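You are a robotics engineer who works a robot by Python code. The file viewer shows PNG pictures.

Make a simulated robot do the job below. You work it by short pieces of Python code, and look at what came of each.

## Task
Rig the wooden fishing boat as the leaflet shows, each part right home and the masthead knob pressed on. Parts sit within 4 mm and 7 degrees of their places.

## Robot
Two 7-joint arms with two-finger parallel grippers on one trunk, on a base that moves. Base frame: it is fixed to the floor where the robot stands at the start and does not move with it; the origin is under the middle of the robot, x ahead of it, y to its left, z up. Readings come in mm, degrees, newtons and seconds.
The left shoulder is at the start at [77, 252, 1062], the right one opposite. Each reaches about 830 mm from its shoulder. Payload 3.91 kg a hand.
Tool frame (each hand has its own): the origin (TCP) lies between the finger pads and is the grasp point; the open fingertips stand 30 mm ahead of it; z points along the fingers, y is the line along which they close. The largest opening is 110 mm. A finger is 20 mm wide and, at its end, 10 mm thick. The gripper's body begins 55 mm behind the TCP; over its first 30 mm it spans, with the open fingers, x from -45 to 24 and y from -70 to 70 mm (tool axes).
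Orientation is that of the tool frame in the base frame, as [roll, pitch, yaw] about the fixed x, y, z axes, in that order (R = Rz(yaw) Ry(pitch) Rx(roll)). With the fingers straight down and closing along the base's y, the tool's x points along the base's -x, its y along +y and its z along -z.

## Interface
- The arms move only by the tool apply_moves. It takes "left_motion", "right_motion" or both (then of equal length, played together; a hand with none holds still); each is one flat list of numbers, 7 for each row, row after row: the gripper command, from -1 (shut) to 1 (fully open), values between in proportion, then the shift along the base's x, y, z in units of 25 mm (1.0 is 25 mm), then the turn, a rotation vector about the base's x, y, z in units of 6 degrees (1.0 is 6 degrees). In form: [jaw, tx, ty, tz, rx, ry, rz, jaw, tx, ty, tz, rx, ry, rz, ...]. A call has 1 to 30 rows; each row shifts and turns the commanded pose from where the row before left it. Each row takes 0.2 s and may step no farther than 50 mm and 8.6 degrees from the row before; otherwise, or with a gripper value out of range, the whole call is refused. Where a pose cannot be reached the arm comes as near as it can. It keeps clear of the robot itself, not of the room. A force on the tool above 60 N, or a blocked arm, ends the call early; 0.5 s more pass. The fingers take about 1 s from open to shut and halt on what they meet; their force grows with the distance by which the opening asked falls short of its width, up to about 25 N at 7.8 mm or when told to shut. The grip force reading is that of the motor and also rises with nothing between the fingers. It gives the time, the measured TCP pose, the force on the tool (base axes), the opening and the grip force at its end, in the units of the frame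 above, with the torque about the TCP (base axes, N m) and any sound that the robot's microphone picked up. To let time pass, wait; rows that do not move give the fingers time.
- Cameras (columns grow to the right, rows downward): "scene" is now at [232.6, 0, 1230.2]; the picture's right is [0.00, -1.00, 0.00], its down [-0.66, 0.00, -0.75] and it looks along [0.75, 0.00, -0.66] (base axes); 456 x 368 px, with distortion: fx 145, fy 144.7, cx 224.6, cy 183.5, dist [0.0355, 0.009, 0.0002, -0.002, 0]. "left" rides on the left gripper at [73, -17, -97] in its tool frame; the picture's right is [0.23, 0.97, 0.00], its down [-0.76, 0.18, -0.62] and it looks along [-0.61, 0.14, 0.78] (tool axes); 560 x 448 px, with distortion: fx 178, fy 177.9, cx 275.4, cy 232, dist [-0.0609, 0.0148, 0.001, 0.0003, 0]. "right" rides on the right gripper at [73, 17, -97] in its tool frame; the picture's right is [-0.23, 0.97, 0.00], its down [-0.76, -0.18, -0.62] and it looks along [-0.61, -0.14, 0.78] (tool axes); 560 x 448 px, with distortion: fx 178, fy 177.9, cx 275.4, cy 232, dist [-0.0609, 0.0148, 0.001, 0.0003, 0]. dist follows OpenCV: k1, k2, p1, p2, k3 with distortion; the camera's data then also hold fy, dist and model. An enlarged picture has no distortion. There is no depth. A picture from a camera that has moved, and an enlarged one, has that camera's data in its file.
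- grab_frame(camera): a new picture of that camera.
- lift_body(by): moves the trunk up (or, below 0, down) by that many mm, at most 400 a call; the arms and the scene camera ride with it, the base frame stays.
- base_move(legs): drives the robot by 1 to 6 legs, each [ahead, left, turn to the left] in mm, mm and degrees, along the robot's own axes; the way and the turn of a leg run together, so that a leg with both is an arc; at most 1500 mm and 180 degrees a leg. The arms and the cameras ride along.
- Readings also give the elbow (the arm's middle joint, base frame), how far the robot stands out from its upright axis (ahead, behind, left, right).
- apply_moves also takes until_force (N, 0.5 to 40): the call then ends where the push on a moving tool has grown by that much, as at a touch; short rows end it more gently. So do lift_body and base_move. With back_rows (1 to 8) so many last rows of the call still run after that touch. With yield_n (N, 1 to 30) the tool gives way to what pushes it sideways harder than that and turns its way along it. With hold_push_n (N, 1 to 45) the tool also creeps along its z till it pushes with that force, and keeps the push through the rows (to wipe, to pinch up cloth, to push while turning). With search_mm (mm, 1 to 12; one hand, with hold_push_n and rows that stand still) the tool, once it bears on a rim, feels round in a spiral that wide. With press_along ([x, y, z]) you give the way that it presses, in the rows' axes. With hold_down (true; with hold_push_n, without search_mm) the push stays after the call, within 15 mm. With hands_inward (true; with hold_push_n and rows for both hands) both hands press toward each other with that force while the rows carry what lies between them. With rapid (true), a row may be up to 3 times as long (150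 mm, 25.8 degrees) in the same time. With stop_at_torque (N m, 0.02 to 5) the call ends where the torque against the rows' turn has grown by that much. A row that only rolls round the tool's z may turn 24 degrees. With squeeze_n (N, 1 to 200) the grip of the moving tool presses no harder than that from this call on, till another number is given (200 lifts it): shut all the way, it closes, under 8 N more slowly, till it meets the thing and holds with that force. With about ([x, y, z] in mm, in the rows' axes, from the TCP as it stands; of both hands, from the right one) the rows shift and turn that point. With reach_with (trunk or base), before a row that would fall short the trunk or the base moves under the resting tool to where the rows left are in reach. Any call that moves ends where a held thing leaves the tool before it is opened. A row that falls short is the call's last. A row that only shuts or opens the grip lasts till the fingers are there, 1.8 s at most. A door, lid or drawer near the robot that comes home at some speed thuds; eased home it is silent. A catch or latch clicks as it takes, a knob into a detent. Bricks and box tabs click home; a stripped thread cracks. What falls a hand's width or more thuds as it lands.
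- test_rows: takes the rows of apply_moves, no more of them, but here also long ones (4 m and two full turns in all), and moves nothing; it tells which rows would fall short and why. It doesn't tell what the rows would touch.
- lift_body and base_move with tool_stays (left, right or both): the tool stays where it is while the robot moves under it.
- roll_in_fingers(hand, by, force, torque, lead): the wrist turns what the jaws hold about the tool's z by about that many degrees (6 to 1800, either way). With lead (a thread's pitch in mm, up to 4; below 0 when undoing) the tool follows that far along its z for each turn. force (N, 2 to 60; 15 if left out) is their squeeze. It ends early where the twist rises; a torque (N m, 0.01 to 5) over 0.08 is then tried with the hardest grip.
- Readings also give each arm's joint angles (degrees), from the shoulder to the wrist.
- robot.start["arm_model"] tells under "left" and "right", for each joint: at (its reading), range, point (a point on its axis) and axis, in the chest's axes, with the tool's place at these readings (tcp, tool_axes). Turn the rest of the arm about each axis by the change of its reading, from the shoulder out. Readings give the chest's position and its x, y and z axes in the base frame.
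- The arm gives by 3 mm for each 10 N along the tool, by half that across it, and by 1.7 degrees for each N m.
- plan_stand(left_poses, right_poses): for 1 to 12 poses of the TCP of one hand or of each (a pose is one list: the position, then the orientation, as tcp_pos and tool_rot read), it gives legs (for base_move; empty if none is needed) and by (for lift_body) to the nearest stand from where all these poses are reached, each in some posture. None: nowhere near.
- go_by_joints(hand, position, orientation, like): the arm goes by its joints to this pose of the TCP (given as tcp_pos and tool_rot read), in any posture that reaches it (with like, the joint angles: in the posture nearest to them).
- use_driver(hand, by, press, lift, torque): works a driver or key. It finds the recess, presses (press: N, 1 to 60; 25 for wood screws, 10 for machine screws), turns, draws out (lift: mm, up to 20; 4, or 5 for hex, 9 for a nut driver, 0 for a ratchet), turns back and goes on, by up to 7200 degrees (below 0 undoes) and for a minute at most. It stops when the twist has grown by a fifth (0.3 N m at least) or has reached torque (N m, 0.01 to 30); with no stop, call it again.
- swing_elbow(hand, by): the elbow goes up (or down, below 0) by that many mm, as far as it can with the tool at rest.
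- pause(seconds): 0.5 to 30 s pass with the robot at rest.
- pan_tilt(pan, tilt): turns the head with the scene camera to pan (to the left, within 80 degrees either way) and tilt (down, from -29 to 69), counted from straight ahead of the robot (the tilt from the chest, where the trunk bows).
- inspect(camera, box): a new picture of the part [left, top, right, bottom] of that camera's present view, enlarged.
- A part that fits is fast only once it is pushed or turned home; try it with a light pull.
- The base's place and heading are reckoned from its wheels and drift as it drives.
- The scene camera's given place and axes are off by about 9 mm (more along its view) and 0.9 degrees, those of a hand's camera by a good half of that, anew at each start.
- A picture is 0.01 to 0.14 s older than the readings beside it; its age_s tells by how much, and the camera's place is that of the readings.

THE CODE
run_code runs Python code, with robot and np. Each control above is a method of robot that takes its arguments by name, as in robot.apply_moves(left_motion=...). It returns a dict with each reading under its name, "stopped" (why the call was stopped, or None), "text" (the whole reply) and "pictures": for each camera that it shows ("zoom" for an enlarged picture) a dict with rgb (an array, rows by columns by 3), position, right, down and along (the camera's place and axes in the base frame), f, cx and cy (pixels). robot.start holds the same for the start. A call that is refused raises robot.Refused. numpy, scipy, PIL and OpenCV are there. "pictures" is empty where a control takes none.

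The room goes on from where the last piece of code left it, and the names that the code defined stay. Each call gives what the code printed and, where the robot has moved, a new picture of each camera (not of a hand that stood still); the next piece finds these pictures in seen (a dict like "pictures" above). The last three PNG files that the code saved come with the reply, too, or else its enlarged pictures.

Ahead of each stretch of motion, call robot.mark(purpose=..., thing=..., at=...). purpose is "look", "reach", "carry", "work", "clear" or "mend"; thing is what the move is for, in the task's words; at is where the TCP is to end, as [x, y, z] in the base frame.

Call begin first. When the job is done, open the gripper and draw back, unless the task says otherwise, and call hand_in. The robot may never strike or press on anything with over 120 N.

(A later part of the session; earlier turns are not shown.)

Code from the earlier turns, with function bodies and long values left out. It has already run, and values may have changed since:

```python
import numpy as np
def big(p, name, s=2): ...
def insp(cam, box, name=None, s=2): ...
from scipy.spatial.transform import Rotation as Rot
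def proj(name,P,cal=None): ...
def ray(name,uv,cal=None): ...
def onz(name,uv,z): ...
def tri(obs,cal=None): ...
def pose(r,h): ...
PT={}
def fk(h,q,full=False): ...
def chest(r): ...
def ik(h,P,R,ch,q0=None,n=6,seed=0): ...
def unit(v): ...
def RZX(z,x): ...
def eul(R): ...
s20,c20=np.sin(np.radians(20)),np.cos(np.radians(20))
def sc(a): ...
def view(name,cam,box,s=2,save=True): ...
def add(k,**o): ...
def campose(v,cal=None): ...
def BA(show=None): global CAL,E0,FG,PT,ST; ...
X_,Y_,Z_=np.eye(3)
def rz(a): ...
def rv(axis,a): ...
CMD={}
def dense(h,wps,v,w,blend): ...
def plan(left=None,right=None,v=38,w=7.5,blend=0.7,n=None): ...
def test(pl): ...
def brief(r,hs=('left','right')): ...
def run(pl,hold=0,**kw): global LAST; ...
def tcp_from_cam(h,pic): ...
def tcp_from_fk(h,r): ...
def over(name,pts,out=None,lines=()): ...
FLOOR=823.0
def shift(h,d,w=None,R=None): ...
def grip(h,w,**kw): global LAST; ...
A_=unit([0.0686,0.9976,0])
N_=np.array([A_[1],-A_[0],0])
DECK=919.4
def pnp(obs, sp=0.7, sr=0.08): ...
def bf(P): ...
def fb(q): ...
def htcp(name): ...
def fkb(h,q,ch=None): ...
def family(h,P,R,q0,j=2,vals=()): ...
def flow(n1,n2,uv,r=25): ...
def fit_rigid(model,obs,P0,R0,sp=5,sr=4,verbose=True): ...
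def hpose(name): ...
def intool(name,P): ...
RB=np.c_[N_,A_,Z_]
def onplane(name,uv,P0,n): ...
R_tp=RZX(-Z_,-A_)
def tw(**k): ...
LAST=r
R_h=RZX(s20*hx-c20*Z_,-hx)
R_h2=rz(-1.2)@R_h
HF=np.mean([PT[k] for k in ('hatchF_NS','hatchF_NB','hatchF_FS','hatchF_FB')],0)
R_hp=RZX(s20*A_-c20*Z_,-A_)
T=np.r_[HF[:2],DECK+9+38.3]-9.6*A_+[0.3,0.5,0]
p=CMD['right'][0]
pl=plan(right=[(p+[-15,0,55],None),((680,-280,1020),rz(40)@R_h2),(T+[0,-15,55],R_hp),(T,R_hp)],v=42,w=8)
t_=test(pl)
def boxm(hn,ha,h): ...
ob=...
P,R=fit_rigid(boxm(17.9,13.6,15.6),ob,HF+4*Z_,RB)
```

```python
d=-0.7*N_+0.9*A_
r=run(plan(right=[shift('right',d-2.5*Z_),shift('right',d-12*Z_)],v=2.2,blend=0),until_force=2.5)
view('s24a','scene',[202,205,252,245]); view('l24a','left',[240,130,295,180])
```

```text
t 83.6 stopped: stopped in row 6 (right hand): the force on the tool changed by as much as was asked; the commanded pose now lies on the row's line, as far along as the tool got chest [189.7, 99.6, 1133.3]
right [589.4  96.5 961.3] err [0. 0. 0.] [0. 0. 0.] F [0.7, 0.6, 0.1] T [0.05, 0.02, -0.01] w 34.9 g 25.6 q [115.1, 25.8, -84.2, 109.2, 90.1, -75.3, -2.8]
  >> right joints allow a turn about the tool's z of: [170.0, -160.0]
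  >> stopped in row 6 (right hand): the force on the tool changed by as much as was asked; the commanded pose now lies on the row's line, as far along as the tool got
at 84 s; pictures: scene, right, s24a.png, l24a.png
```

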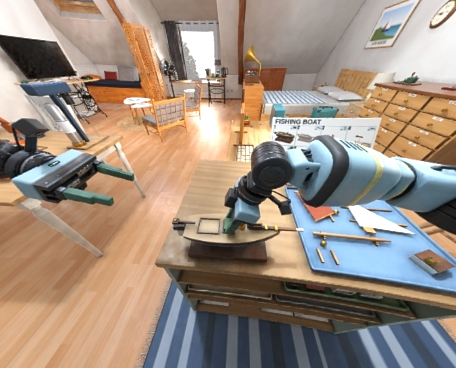

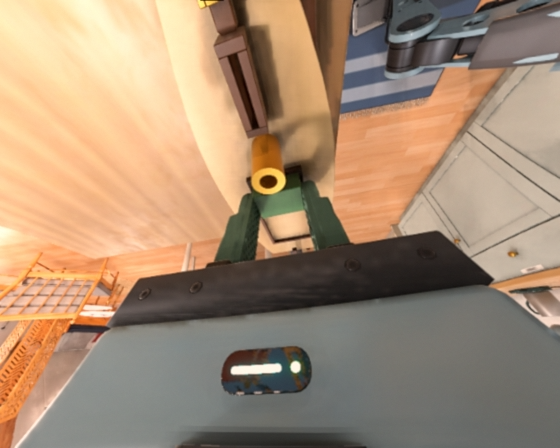

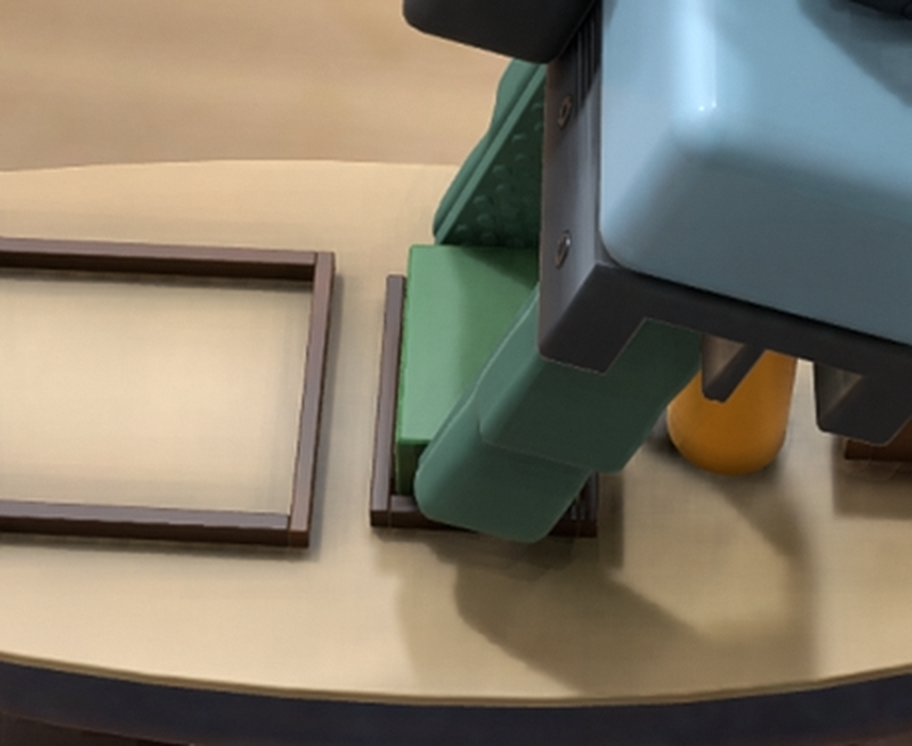

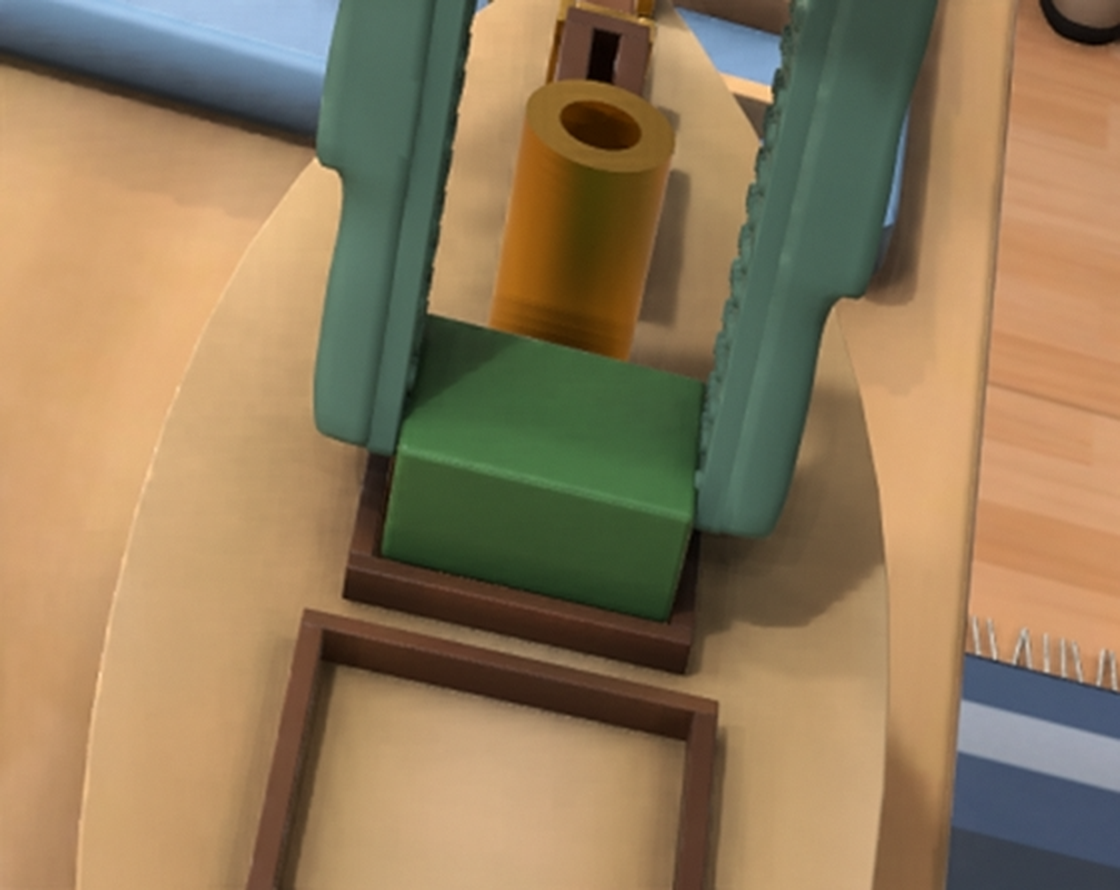

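```python
view('r24a','right',[225,150,335,240])
pnp({'l24a':{'hatchF_FS':(345,566),'hatchF_NS':(691,644),'cab_FB':(303,609),'cab_NB':(718,701),'mast_hole':(600,126)}},sp=1.5,sr=.1)
pnp({'s24a':{'hatchF_FS':(387,275),'hatchF_NS':(370,511),'cab_FB':(335,253),'cab_NB':(309,532)}},sp=1.2,sr=.15)
ob={'l24a':{'atF':(398,446),'atN':(694,516),'abF':(383,556),'abN':(667,621),'ftF':(429,314),'ftN':(703,382)},
's24a':{'atF':(409,244),'atN':(396,442),'abN':(397,493)}}
for k in ('atF','atN'): a,e=tri({n:ob[n][k] for n in ob if k in ob[n]}); print(k,bf(a),e)
print('inner corners',bf(onz('l24a',(375,556),DECK+4.75)),bf(onz('l24a',(671,623),DECK+4.75)),bf(onz('s24a',(390,496),DECK+4.75)))
```

```text
pnp ('left', (np.float64(625.4), np.float64(440.1), np.float64(1175.5))) [-0.18 -1.    0.23 -0.03 -0.   -0.03] max res 1.8
pnp ('scene', (np.float64(353.6), np.float64(100.3), np.float64(1296.1))) [ 0.24 -0.53 -0.16 -0.05  0.01 -0.04] max res 0.8
atF [17.19 51.41 19.72] [0.14 0.14]
atN [-18.39  51.25  19.63] [0.01 0.01]
inner corners [18.11 51.91  4.75] [-18.72  51.78   4.75] [-18.59  52.29   4.75]
at 84 s; pictures: r24a.png
```

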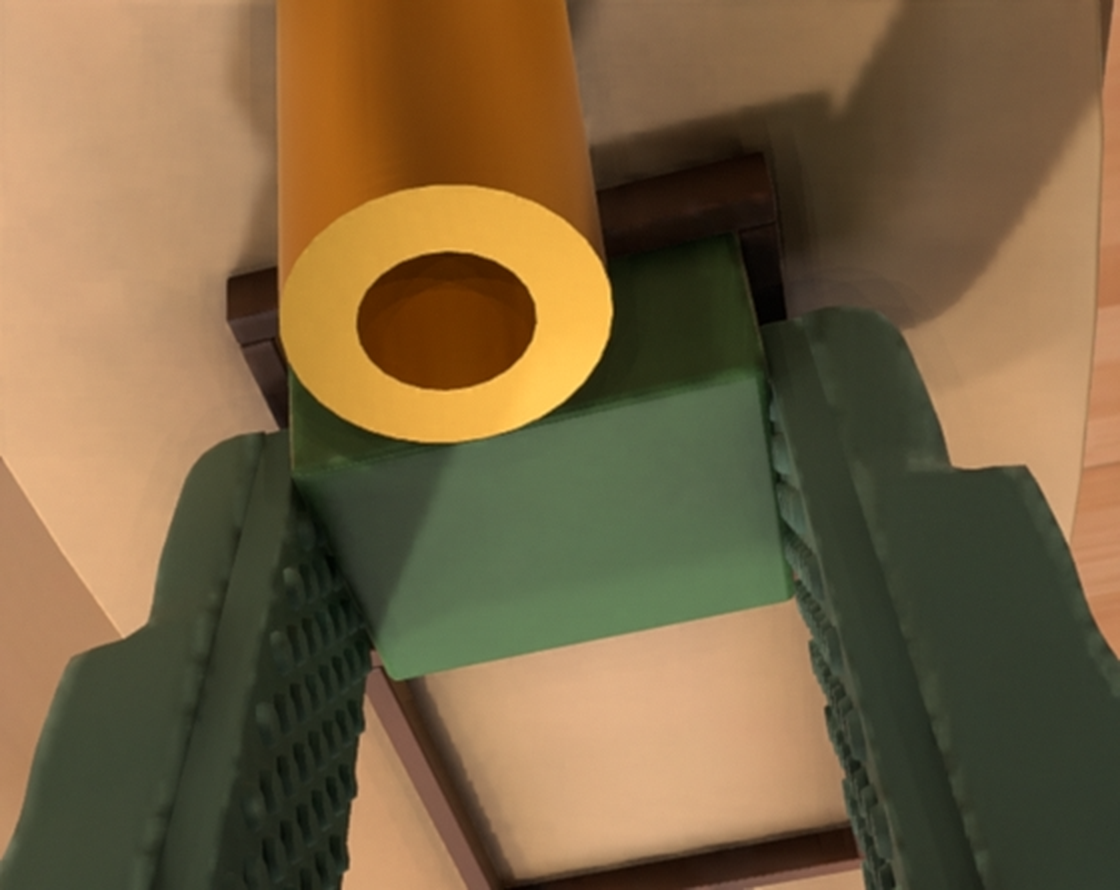

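```python
d=0.45*N_
r=run(plan(right=[shift('right',d-0.5*Z_),shift('right',d-5.5*Z_)],v=1.6,blend=0),until_force=4)
view('s25a','scene',[202,205,252,245]); view('l25a','left',[240,130,295,180])
```

```text
t 85.1 stopped: None chest [189.6, 99.8, 1133.4]
right [589.9  94.9 956.7] err [ 0.05 -1.57  0.9 ] [ 0.19 -0.2   0.03] F [0.1, 2.1, 3.0] T [0.08, -0.03, 0.04] w 34.9 g 24.9 q [114.6, 25.9, -84.3, 109.4, 89.7, -74.9, -2.9]
  >> right joints allow a turn about the tool's z of: [170.0, -160.0]
at 85 s; pictures: scene, right, s25a.png, l25a.png
```

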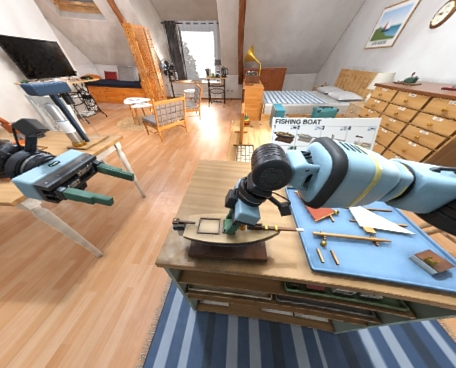

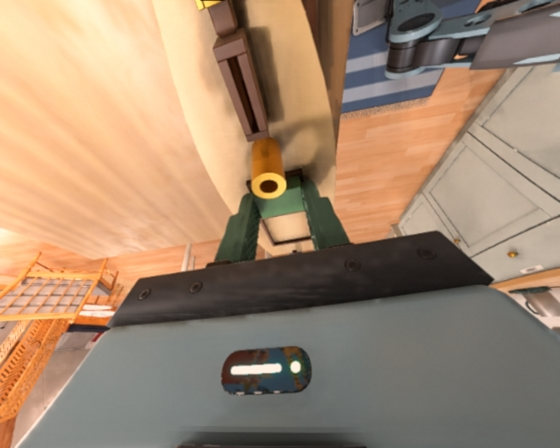

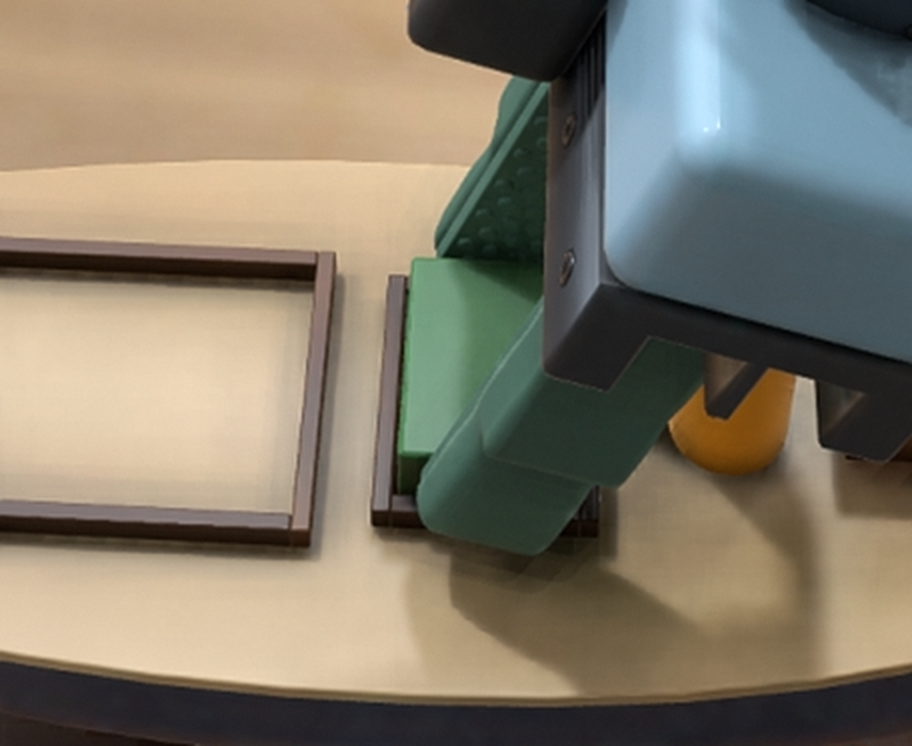

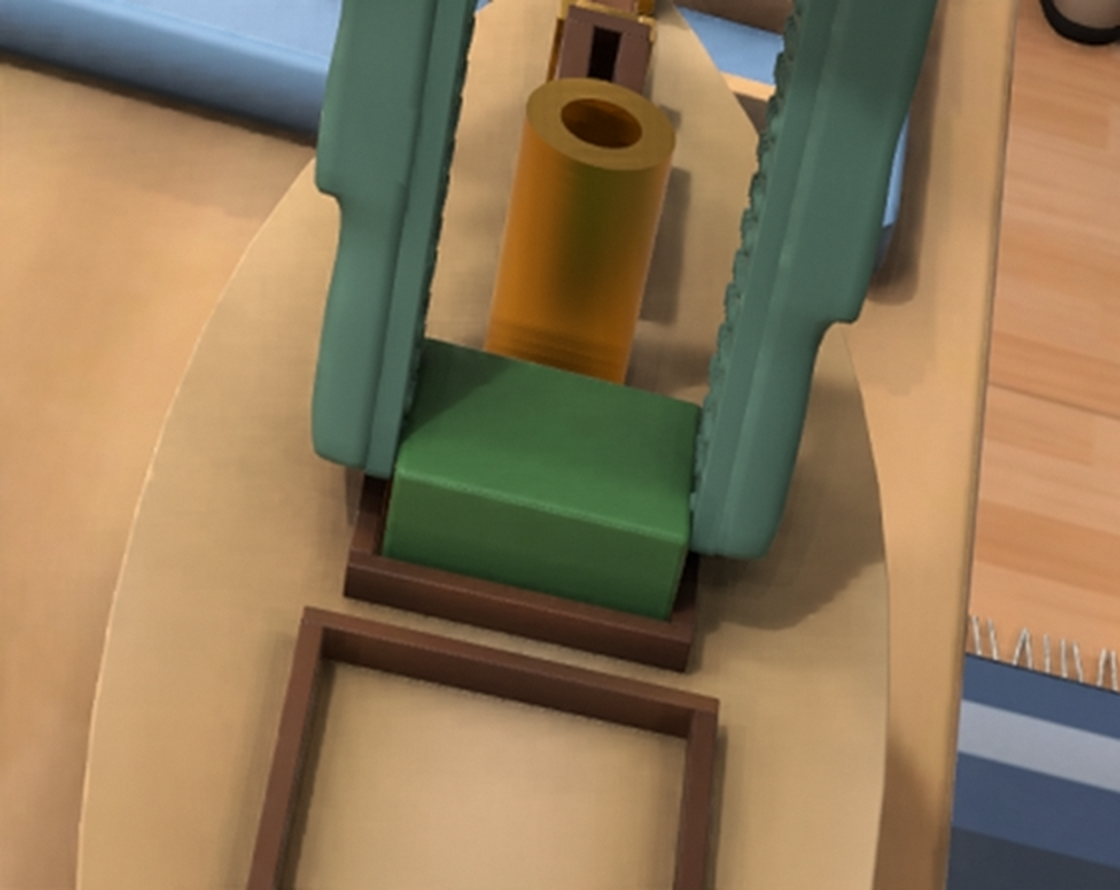

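```python
robot.mark(purpose='clear',thing='hatch',at=[589,80,1000])
grip('right',48)
CC=np.mean([PT['cabR_%d'%i] for i in (1,2,3,4)],0); a_c=unit((PT['cabR_3']+PT['cabR_4']-PT['cabR_1']-PT['cabR_2'])*[1,1,0]); print(CC,a_c)
R_c=RZX(-Z_,-a_c); G_c=np.r_[CC[:2],FLOOR+9.5+30]; p=CMD['right'][0]
pl=plan(right=[(p+[0,-12,50],None,52),((560,-300,1000),rz(-6)@R_c,58),(G_c+[0,5,75],R_c,58),(G_c+[0,0,38],R_c,58)],v=44,w=8); t_=test(pl)
if 'every row' in t_['text']:
    robot.mark(purpose='reach',thing='cabin',at=G_c.round(1).tolist())
    r=run(pl)
    view('r26a','right',[215,130,355,250],save=False); over('r26a',['cabR_%d'%i for i in (1,2,3,4)]); view('s26a','scene',[405,242,456,284]); view('s26b','scene',[202,205,252,245]); print(htcp('r26a'))
```

```text
t 85.8 stopped: None chest [189.7, 99.6, 1133.3]
right [589.1  95.3 955.4] err [-0.75 -1.17 -0.4 ] [ 0.19 -0.2  -0.07] F [-0.6, 0.5, -0.8] T [0.01, 0.0, -0.01] w 48.1 g 0.0 q [114.5, 26.1, -84.4, 109.5, 89.5, -74.9, -3.0]
  >> right joints allow a turn about the tool's z of: [170.0, -160.0]
[ 539.54 -453.96  846.53] [-0.3   0.95 -0.  ]
{'right': 17} every row is in reach
t 89.6 stopped: None chest [188.7, 98.9, 1134.2]
right [ 540.1 -455.6  897.8] err [ 0.56 -1.64 -2.7 ] [ 0.41  0.02 -0.14] F [0.4, -0.1, 0.2] T [0.0, 0.02, -0.01] w 57.7 g 0.1 q [104.7, 90.5, -83.3, 101.2, 89.2, -83.8, -96.4]
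  >> right joints allow a turn about the tool's z of: [260.0, -70.0]
[ 540.52 -457.84  898.34]
at 90 s; pictures: scene, right, r26a.png, s26a.png, s26b.png
```

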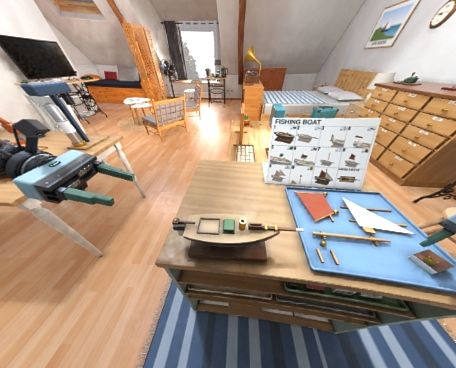

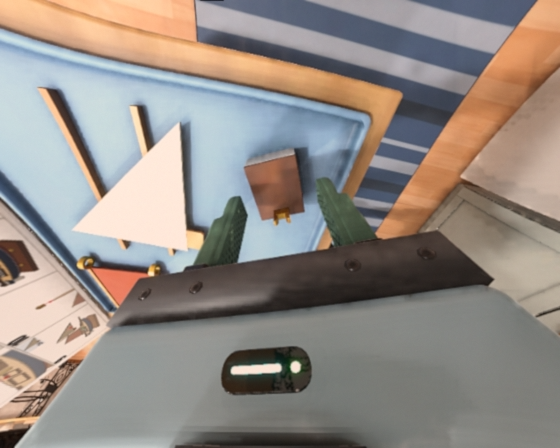

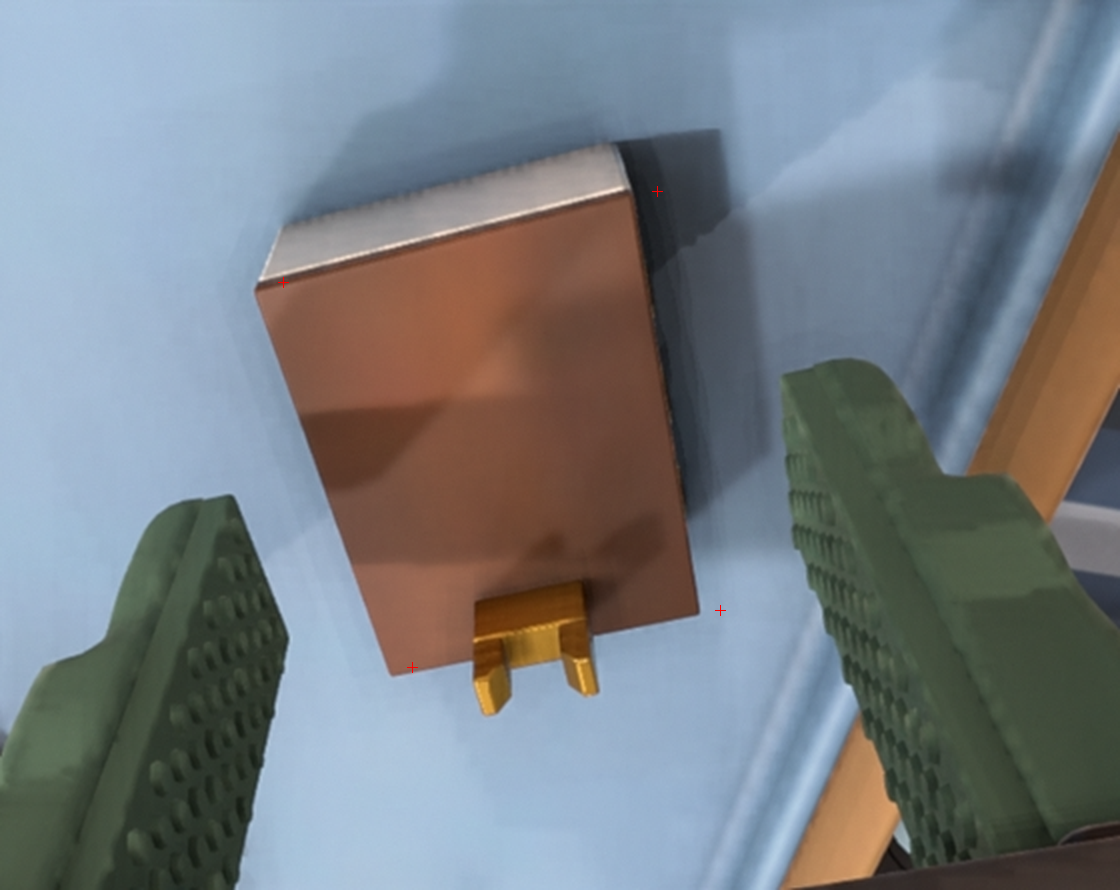

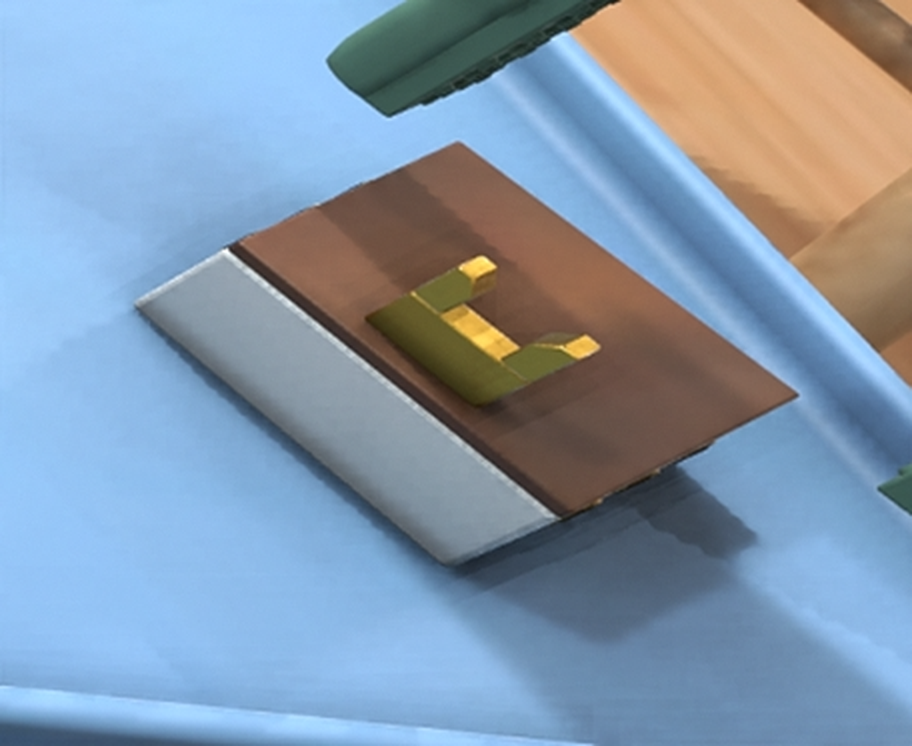

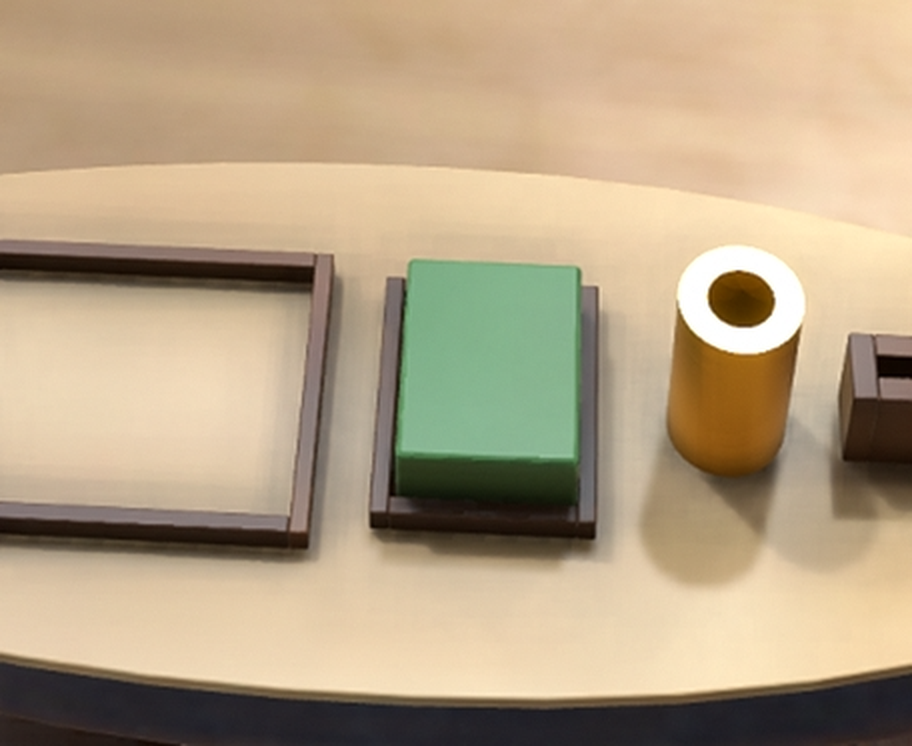

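```python
Q=np.array([onz('r26a',uv,846.5) for uv in [(256,290),(633,194),(699,614),(391,676)]]); print(Q,np.linalg.norm(Q[0]-Q[1]),np.linalg.norm(Q[1]-Q[2]))
cq=Q.mean(0); aq=unit((Q[2]+Q[3]-Q[0]-Q[1])); print(cq,aq,pose(LAST,'right')[1][:,0])
d=np.r_[cq[:2],FLOOR+9.5+30]-htcp('r26a'); print(d)
r=run(plan(right=[shift('right',[d[0],d[1],-12],56),shift('right',d,54)],v=12))
r=grip('right',0)
view('r27a','right',[215,130,355,260]); print(htcp('r27a'))
```

```text
[[ 571.76 -473.09  846.5 ]
 [ 529.78 -486.43  846.5 ]
 [ 513.23 -432.75  846.5 ]
 [ 555.18 -419.53  846.5 ]] 44.0481892392601 56.16688849326174
[ 542.49 -452.95  846.5 ] [-0.3   0.96  0.  ] [ 0.3  -0.96 -0.01]
[  1.97   4.89 -35.84]
t 91.1 stopped: None chest [188.7, 98.9, 1134.2]
right [ 541.4 -449.1  864.1] err [-0.12 -0.03 -0.56] [-0.15  0.16 -0.14] F [0.2, 0.6, 0.2] T [-0.01, -0.02, 0.0] w 54.2 g 0.0 q [101.3, 89.1, -85.3, 101.3, 87.3, -78.6, -94.6]
  >> right joints allow a turn about the tool's z of: [260.0, -70.0]
t 92.1 stopped: None chest [188.6, 98.9, 1134.2]
right [ 541.  -448.9  864.1] err [-0.52  0.17 -0.56] [-0.25  0.13 -0.14] F [-0.3, -0.7, 0.1] T [-0.03, -0.02, 0.0] w 43.3 g 25.0 q [101.2, 89.2, -85.2, 101.4, 87.2, -78.6, -94.6]
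  >> right joints allow a turn about the tool's z of: [260.0, -70.0]
[ 540.63 -449.46  864.49]
at 92 s; pictures: scene, right, r27a.png
```

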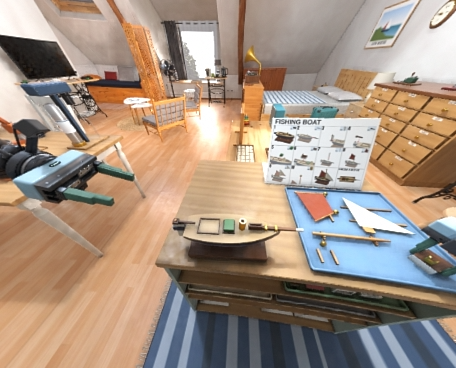

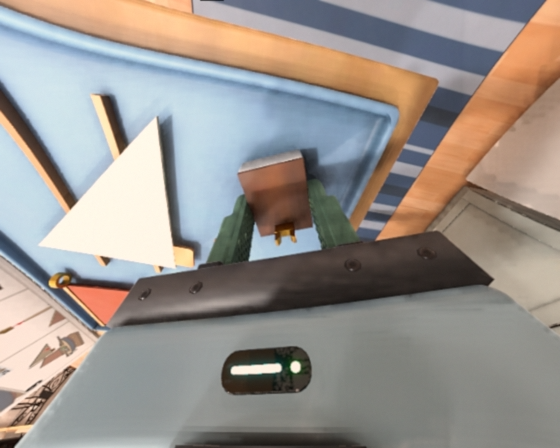

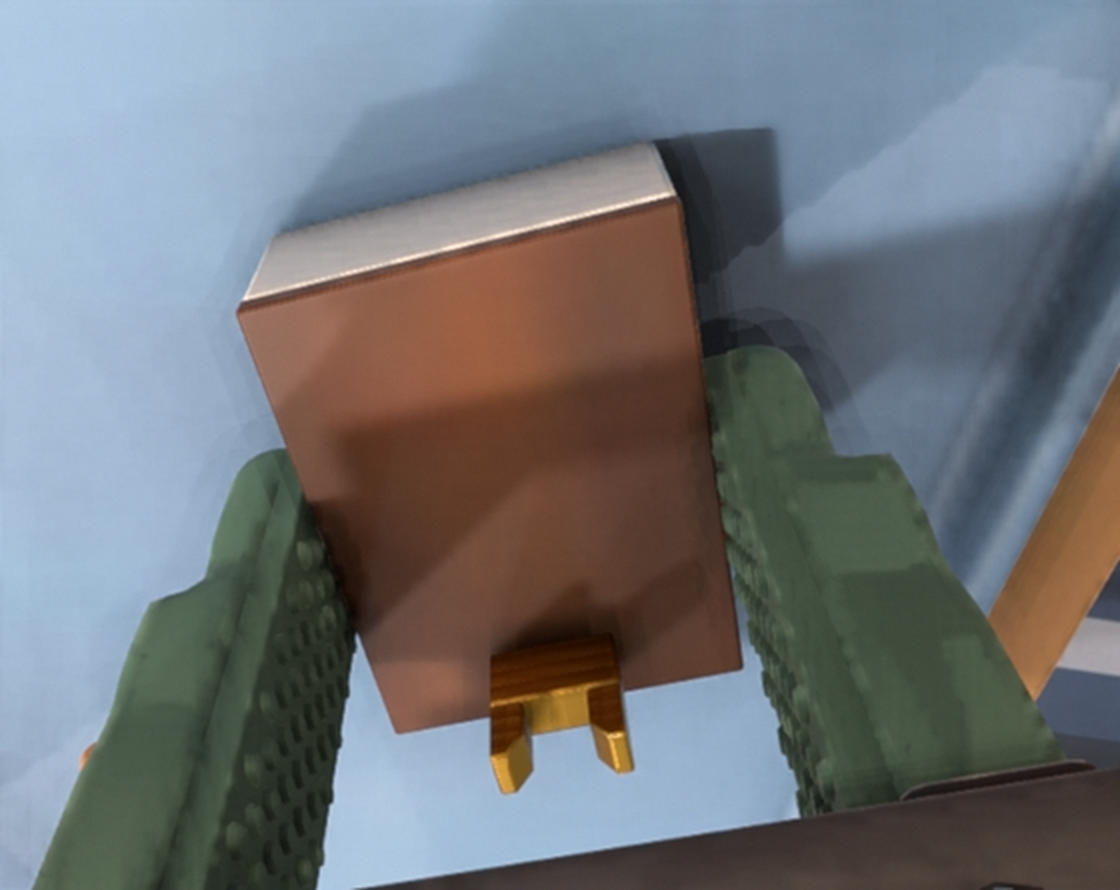

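```python
Q=np.array([onz('r27a',uv,846.5) for uv in [(237,314),(681,202),(742,668),(396,735)]]); cin=intool('r27a',Q.mean(0)); print(cin,np.linalg.norm(Q[0]-Q[1]))
CF=np.mean([PT[k] for k in ('cab_NS','cab_NB','cab_FS','cab_FB')],0); print(bf(CF))
T=np.r_[CF[:2],DECK+8.5+41.3]+cin[0]*A_+[0.3,0.8,0]; p=CMD['right'][0]
pl=plan(right=[(p+[0,3,55],None),((560,-250,1025),rz(-8)@R_c),(T+[-2,-25,60],R_tp),(T,R_tp)],v=42,w=8); t_=test(pl)
if 'every row' in t_['text']:
    robot.mark(purpose='carry',thing='cabin',at=T.round(1).tolist())
    r=run(pl)
    view('r28a','right',[215,120,355,260]); view('s28a','scene',[185,202,235,242]); view('l28a','left',[233,145,293,205]); print(htcp('r28a'))
```

```text
[ 2.7  -0.52 17.99] 44.300448864509995
[ 0.   95.62  4.82]
{'right': 20} every row is in reach
t 96.5 stopped: None chest [189.1, 100.2, 1135.6]
right [594.2 164.6 969.3] err [-0.67 -0.26  0.1 ] [-0.1   0.01  0.03] F [0.4, 0.5, -0.3] T [0.02, 0.01, -0.02] w 43.3 g 24.6 q [120.2, 2.9, -87.2, 88.0, 92.4, -93.1, -0.8]
  >> right joints allow a turn about the tool's z of: [170.0, -170.0]
[595.11 164.31 969.77]
at 97 s; pictures: scene, right, r28a.png, s28a.png, l28a.png
```

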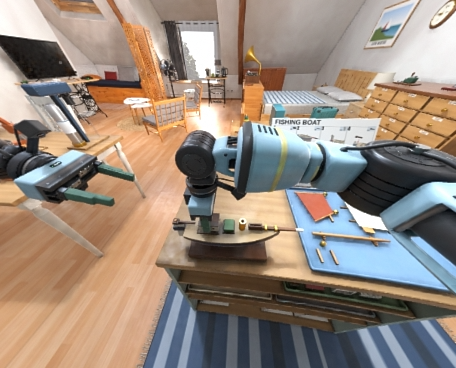

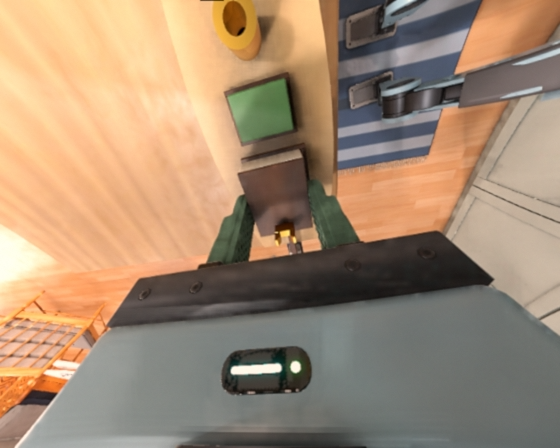

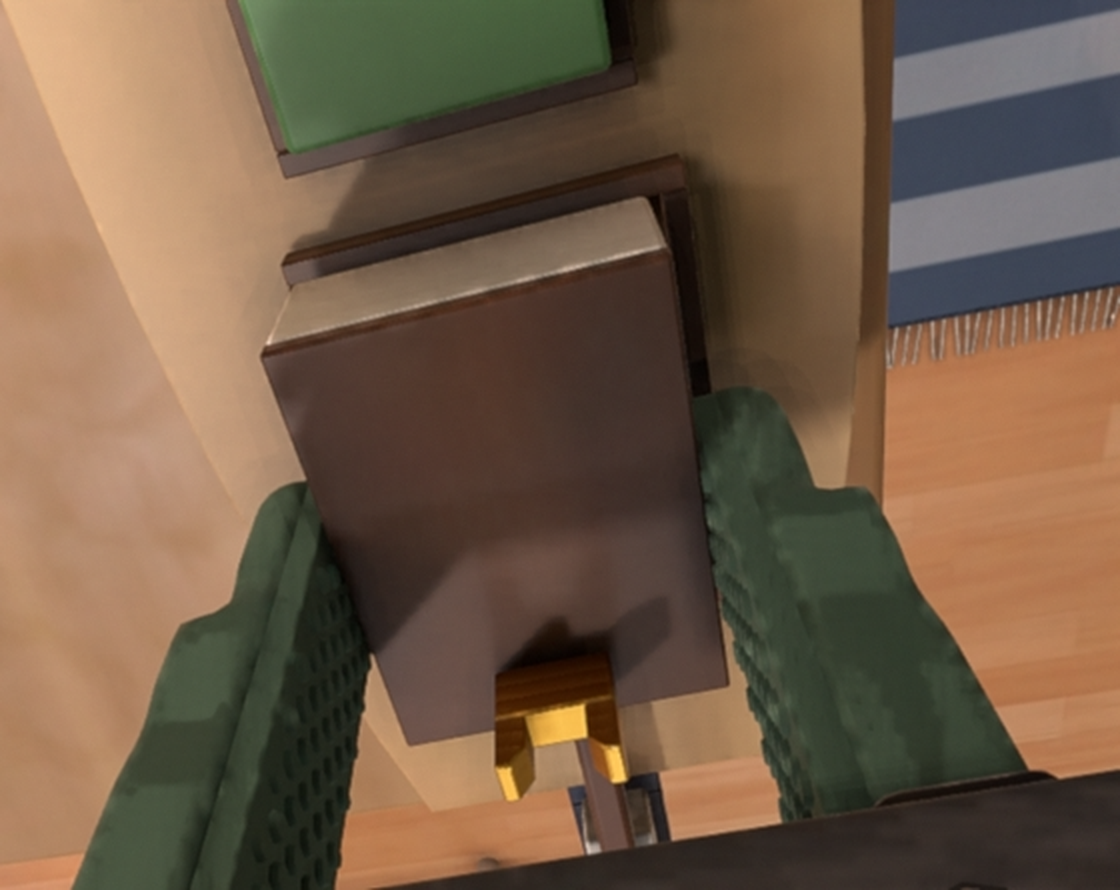

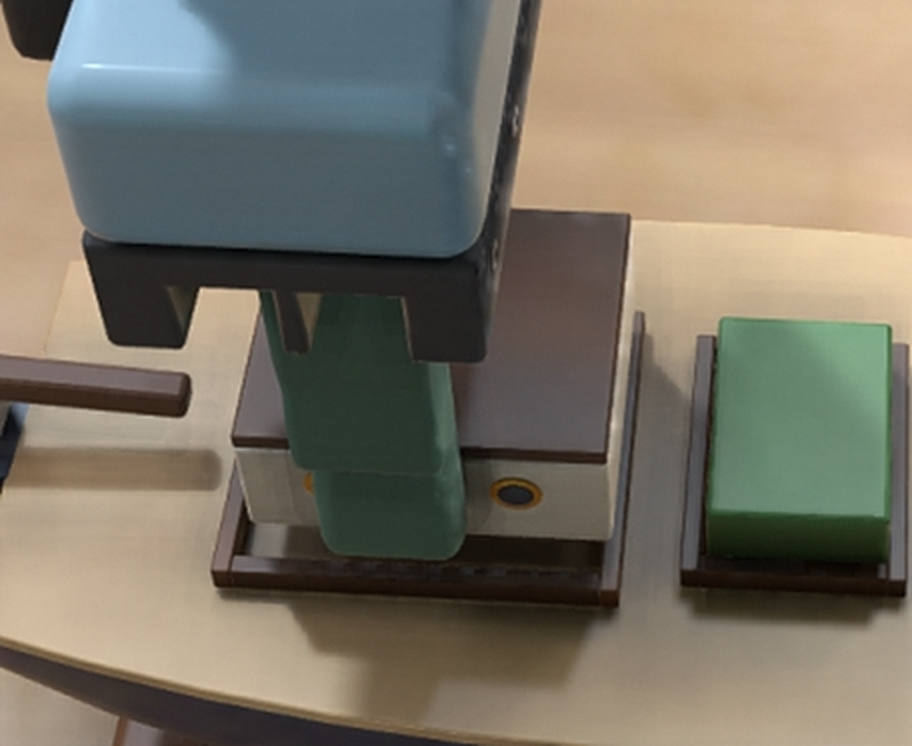

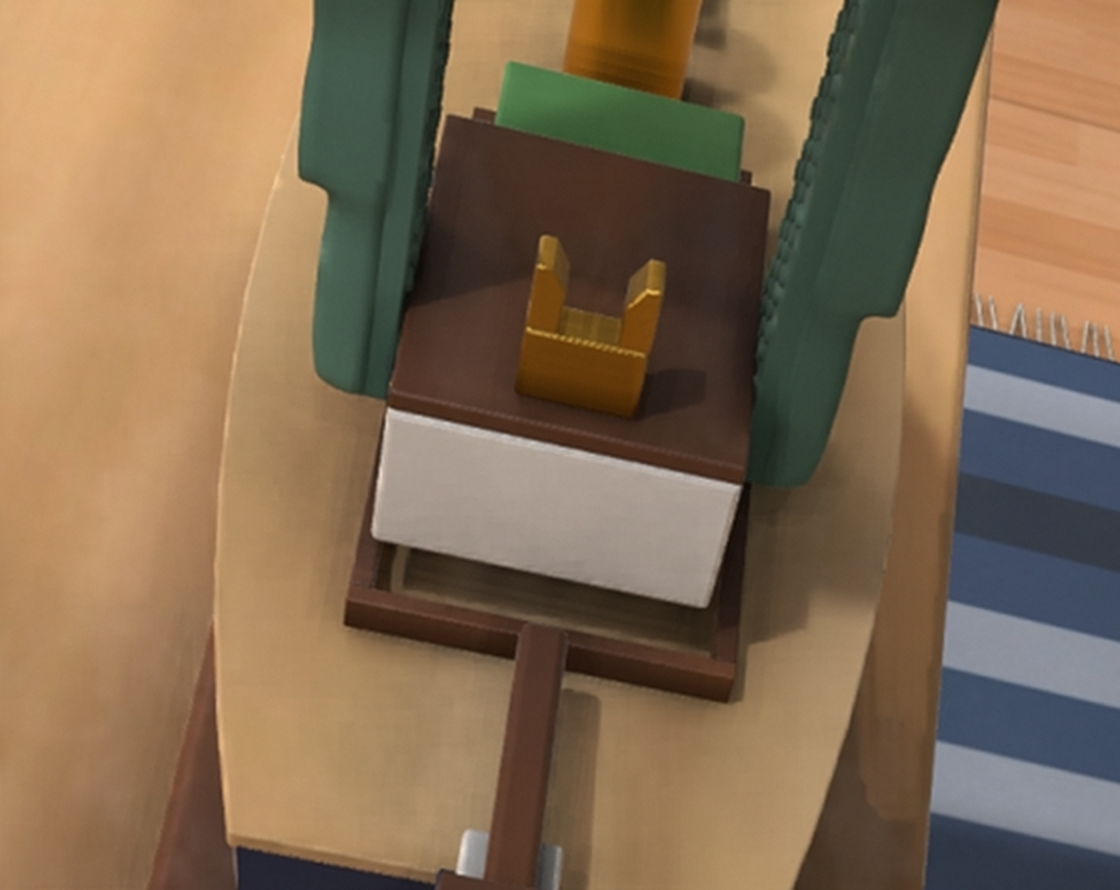

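```python
pnp({'r28a':{'hatchF_FS':(285,178),'hatchF_NS':(637,82),'cab_FB':(282,265),'cab_NB':(682,162),'stern_F':(430,810)}},sp=1.5,sr=.1)
pnp({'l28a':{'cab_FS':(345,600),'cab_NS':(735,676),'stern_F':(229,833),'hatchF_FB':(474,107),'hatchF_NB':(752,172)}},sp=1.5,sr=.1)
pnp({'s28a':{'hatchF_FS':(698,335),'hatchF_NS':(680,571),'hatchF_NB':(907,581),'cab_NB':(619,591),'cab_NS':(211,571),'cab_FB':(644,312),'stern_F':(70,262)}},sp=1.2,sr=.15)
ob={'r28a':{'fbF':(293,288),'fbN':(647,197),'ftF':(261,356),'ftN':(670,252),'atF':(409,746),'atN':(729,686)},
'l28a':{'atF':(390,390),'atN':(745,470),'abF':(371,539),'abN':(708,608),'ftF':(447,115),'ftN':(770,190)},
's28a':{'ftF':(631,213),'ftN':(607,454),'atN':(232,437),'abN':(251,523),'fbN':(611,542)}}
for k in ('ftF','ftN','atF','atN','abN','fbN'): a,e=tri({n:ob[n][k] for n in ob if k in ob[n]}); print(k,bf(a),e)
P,R=fit_rigid(boxm(21.9,27.9,23.6),ob,CF+4*Z_,RB); print('bottom',bf(P),'rot',np.degrees(Rot.from_matrix(RB.T@R).as_rotvec()),'frame',bf(CF))
print([bf(PT[k]) for k in ('cab_NS','cab_NB','cab_FS','cab_FB')])
print('crutch tips',bf(tri({'r28a':(510,790),'l28a':(548,240)})[0]),bf(tri({'r28a':(620,772),'l28a':(655,265)})[0]),'seat',bf(tri({'r28a':(560,742),'l28a':(587,341)})[0]),bf(tri({'r28a':(533,746),'l28a':(559,336)})[0]),bf(tri({'r28a':(587,738),'l28a':(617,348)})[0]))
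```

```text
pnp ('right', (np.float64(573.2), np.float64(92.8), np.float64(1066.9))) [ 0.46 -1.8  -0.2   0.01 -0.01  0.01] max res 2.3
pnp ('left', (np.float64(625.5), np.float64(440.0), np.float64(1175.6))) [ 1.11 -1.34 -0.08 -0.03 -0.06 -0.24] max res 1.6
pnp ('scene', (np.float64(352.8), np.float64(100.1), np.float64(1298.5))) [ 0.34 -0.54 -0.3   0.02 -0.   -0.11] max res 0.8
ftF [23.37 65.85 33.67] [0.16 0.15 0.29]
ftN [-20.11  65.52  33.49] [0.22 0.17 0.28]
atF [ 23.13 121.24  33.97] [0.13 0.13]
atN [-20.29 121.14  33.63] [0.19 0.15 0.24]
abN [-20.29 121.13  10.45] [0.08 0.08]
fbN [-20.35  65.75  10.42] [0.06 0.06]
fit [ 1.48 -2.01  1.38  0.5  -0.27  0.23] sd [0.11 0.14 0.14 0.27 0.28 0.14] res [-1.1 -1.4 -1.  -0.9 -1.6 -0.8 -0.1  0.4 -1.   1.4  0.3  1.3 -0.3  0.2  1.2 -1.  -0.2  0.7  0.   1.3 -0.8 -1.1  0.6 -0.6 -0.1  0.4 -0.1  1.7 -1.5  0.8 -1.7
  0.8 -0.   0.5]
bottom [ 1.62 93.72 10.2 ] rot [ 0.52 -0.23  0.23] frame [ 0.   95.62  4.82]
[array([-25.17, 126.93,   4.78]), array([-25.32,  64.08,   5.02]), array([ 25.34, 126.96,   4.71]), array([25.16, 64.5 ,  4.78])]
crutch tips [  7.63 114.33  54.01] [ -5.1  114.45  54.02] seat [  1.48 117.08  43.74] [  4.86 117.08  43.58] [ -2.02 117.18  43.77]
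at 97 s; pictures: none, as the robot has not moved
```

```python
d=-1.35*N_+2.1*A_
r=run(plan(right=[shift('right',d-4.2*Z_)],v=1.8,blend=0),until_force=2.5)
view('s29a','scene',[185,202,235,242]); view('l29a','left',[233,145,293,205])
```

```text
t 97.8 stopped: None chest [187.9, 99.8, 1133.2]
right [594.5 164.7 964.8] err [ 0.83 -2.35 -0.2 ] [-0.1   0.01  0.03] F [0.2, 0.0, 0.2] T [-0.03, 0.02, 0.0] w 43.3 g 24.6 q [120.6, 2.8, -88.3, 88.0, 92.8, -92.1, -0.6]
  >> right joints allow a turn about the tool's z of: [170.0, -170.0]
at 98 s; pictures: scene, right, s29a.png, l29a.png
```

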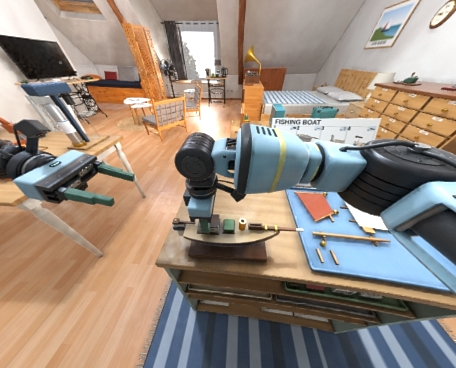

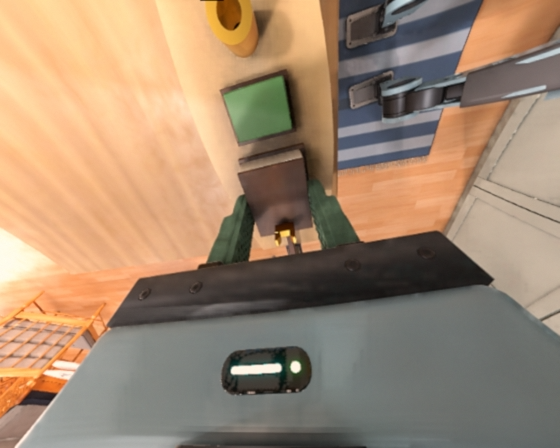

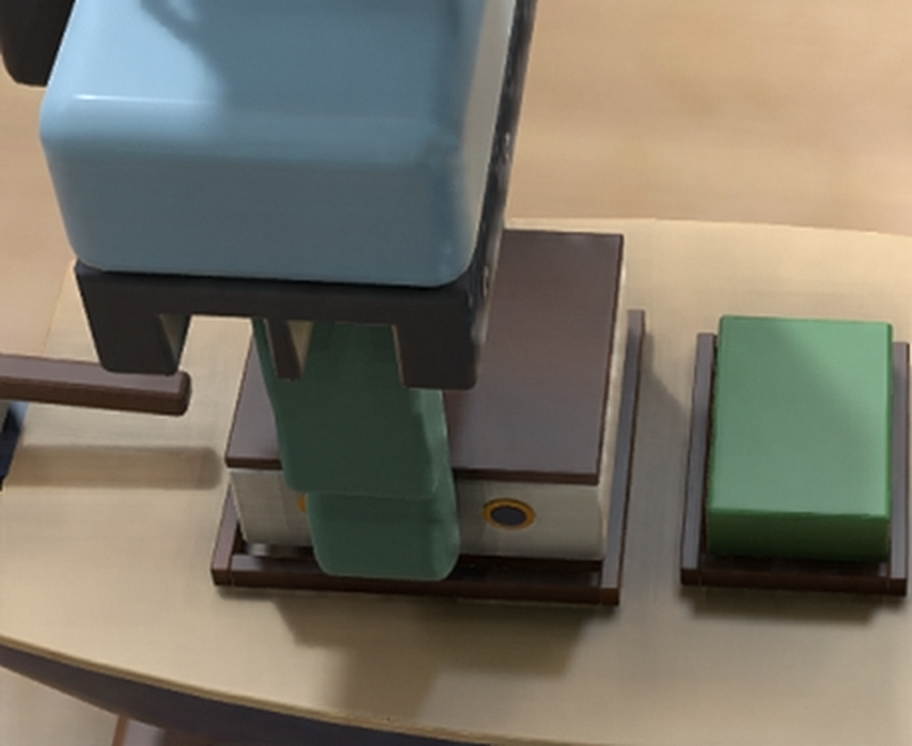

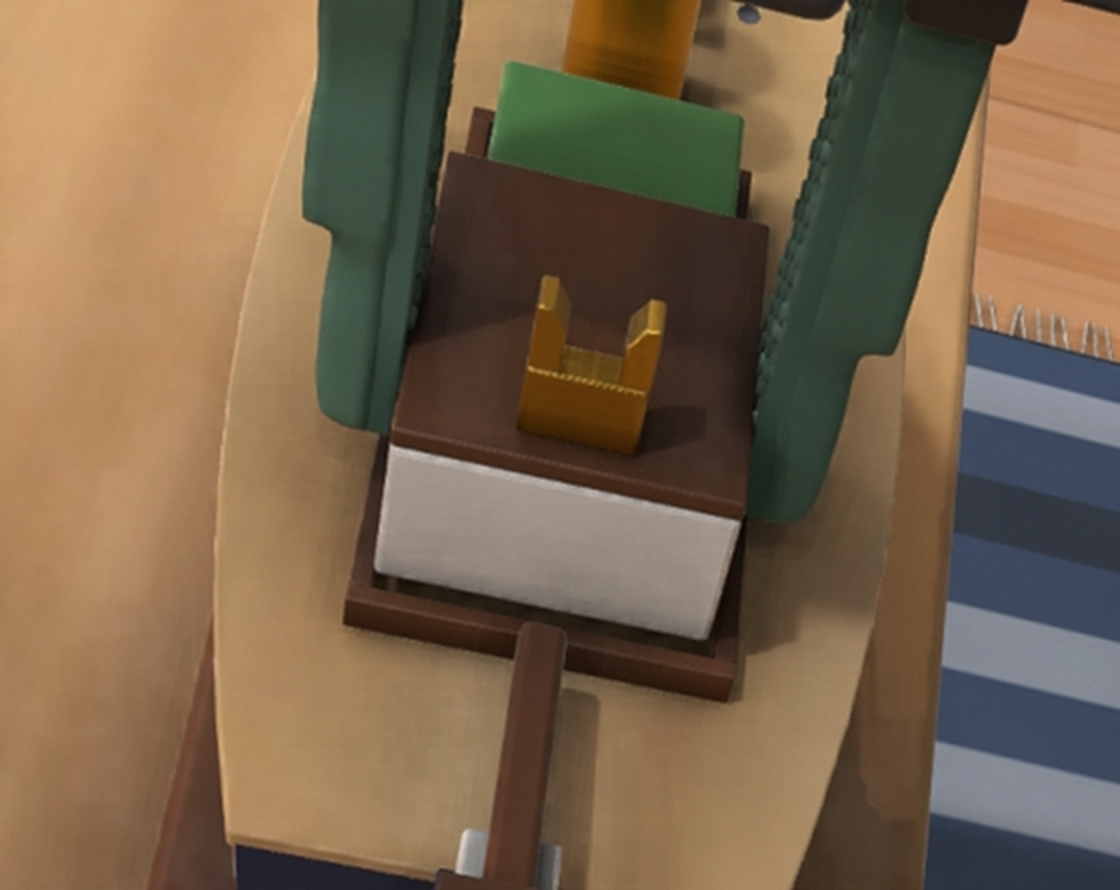

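```python
pnp({'l29a':{'cab_FS':(344,599),'cab_NS':(734,676),'stern_F':(228,832),'hatchF_FB':(474,107),'hatchF_NB':(752,172)}},sp=1.5,sr=.1)
pnp({'s29a':{'hatchF_FS':(698,334),'hatchF_NS':(680,570),'hatchF_NB':(907,580),'cab_NB':(619,590),'cab_NS':(211,570),'cab_FB':(644,311)}},sp=1.2,sr=.15)
ob={'l29a':{'atF':(392,428),'atN':(744,507),'abF':(373,571),'abN':(708,641),'ftF':(449,152),'ftN':(769,226)},
's29a':{'ftF':(624,235),'ftN':(599,474),'atN':(225,457),'abN':(245,541),'fbN':(604,560)}}
P,R=fit_rigid(boxm(21.8,27.8,23.4),ob,CF+1*Z_,RB); b=bf(P); print('bottom',b,'rot',np.degrees(Rot.from_matrix(RB.T@R).as_rotvec()))
e=bf(CF)-b; print(e)
if abs(e[0])<1.2 and abs(e[1])<1.2:
    d=e[0]*N_+e[1]*A_
    r=run(plan(right=[shift('right',d-0.3*Z_),shift('right',d-(b[2]+1.0)*Z_)],v=1.5,blend=0),until_force=3.5)
    view('s30a','scene',[185,202,235,242]); view('l30a','left',[233,145,293,205])
```

```text
pnp ('left', (np.float64(625.4), np.float64(440.1), np.float64(1175.5))) [ 0.94 -1.23 -0.02 -0.04 -0.05 -0.2 ] max res 1.6
pnp ('scene', (np.float64(352.9), np.float64(100.2), np.float64(1297.9))) [ 0.47 -0.45 -0.3  -0.01  0.01 -0.1 ] max res 0.7
fit [ 0.66 -0.9   0.01  0.34 -0.16  0.13] sd [0.15 0.16 0.16 0.31 0.36 0.19] res [-0.3 -0.1 -0.2 -1.7  0.1  0.7 -1.3  0.  -0.6 -1.  -0.2 -0.8 -0.1 -0.3 -0.1  1.7 -0.1  0.7 -0.8  0.9 -0.2  0.7]
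bottom [ 0.72 94.76  5.83] rot [ 0.35 -0.14  0.13]
[-0.72  0.86 -1.01]
t 99.6 stopped: None chest [187.8, 99.7, 1133.3]
right [593.8 167.8 958. ] err [ 0.79 -0.15 -0.17] [-0.19  0.11  0.03] F [0.3, 0.3, 2.4] T [-0.04, 0.06, -0.01] w 43.3 g 24.5 q [120.1, 2.6, -88.6, 88.0, 92.3, -91.7, -0.4]
  >> right joints allow a turn about the tool's z of: [170.0, -170.0]
at 100 s; pictures: scene, right, s30a.png, l30a.png
```

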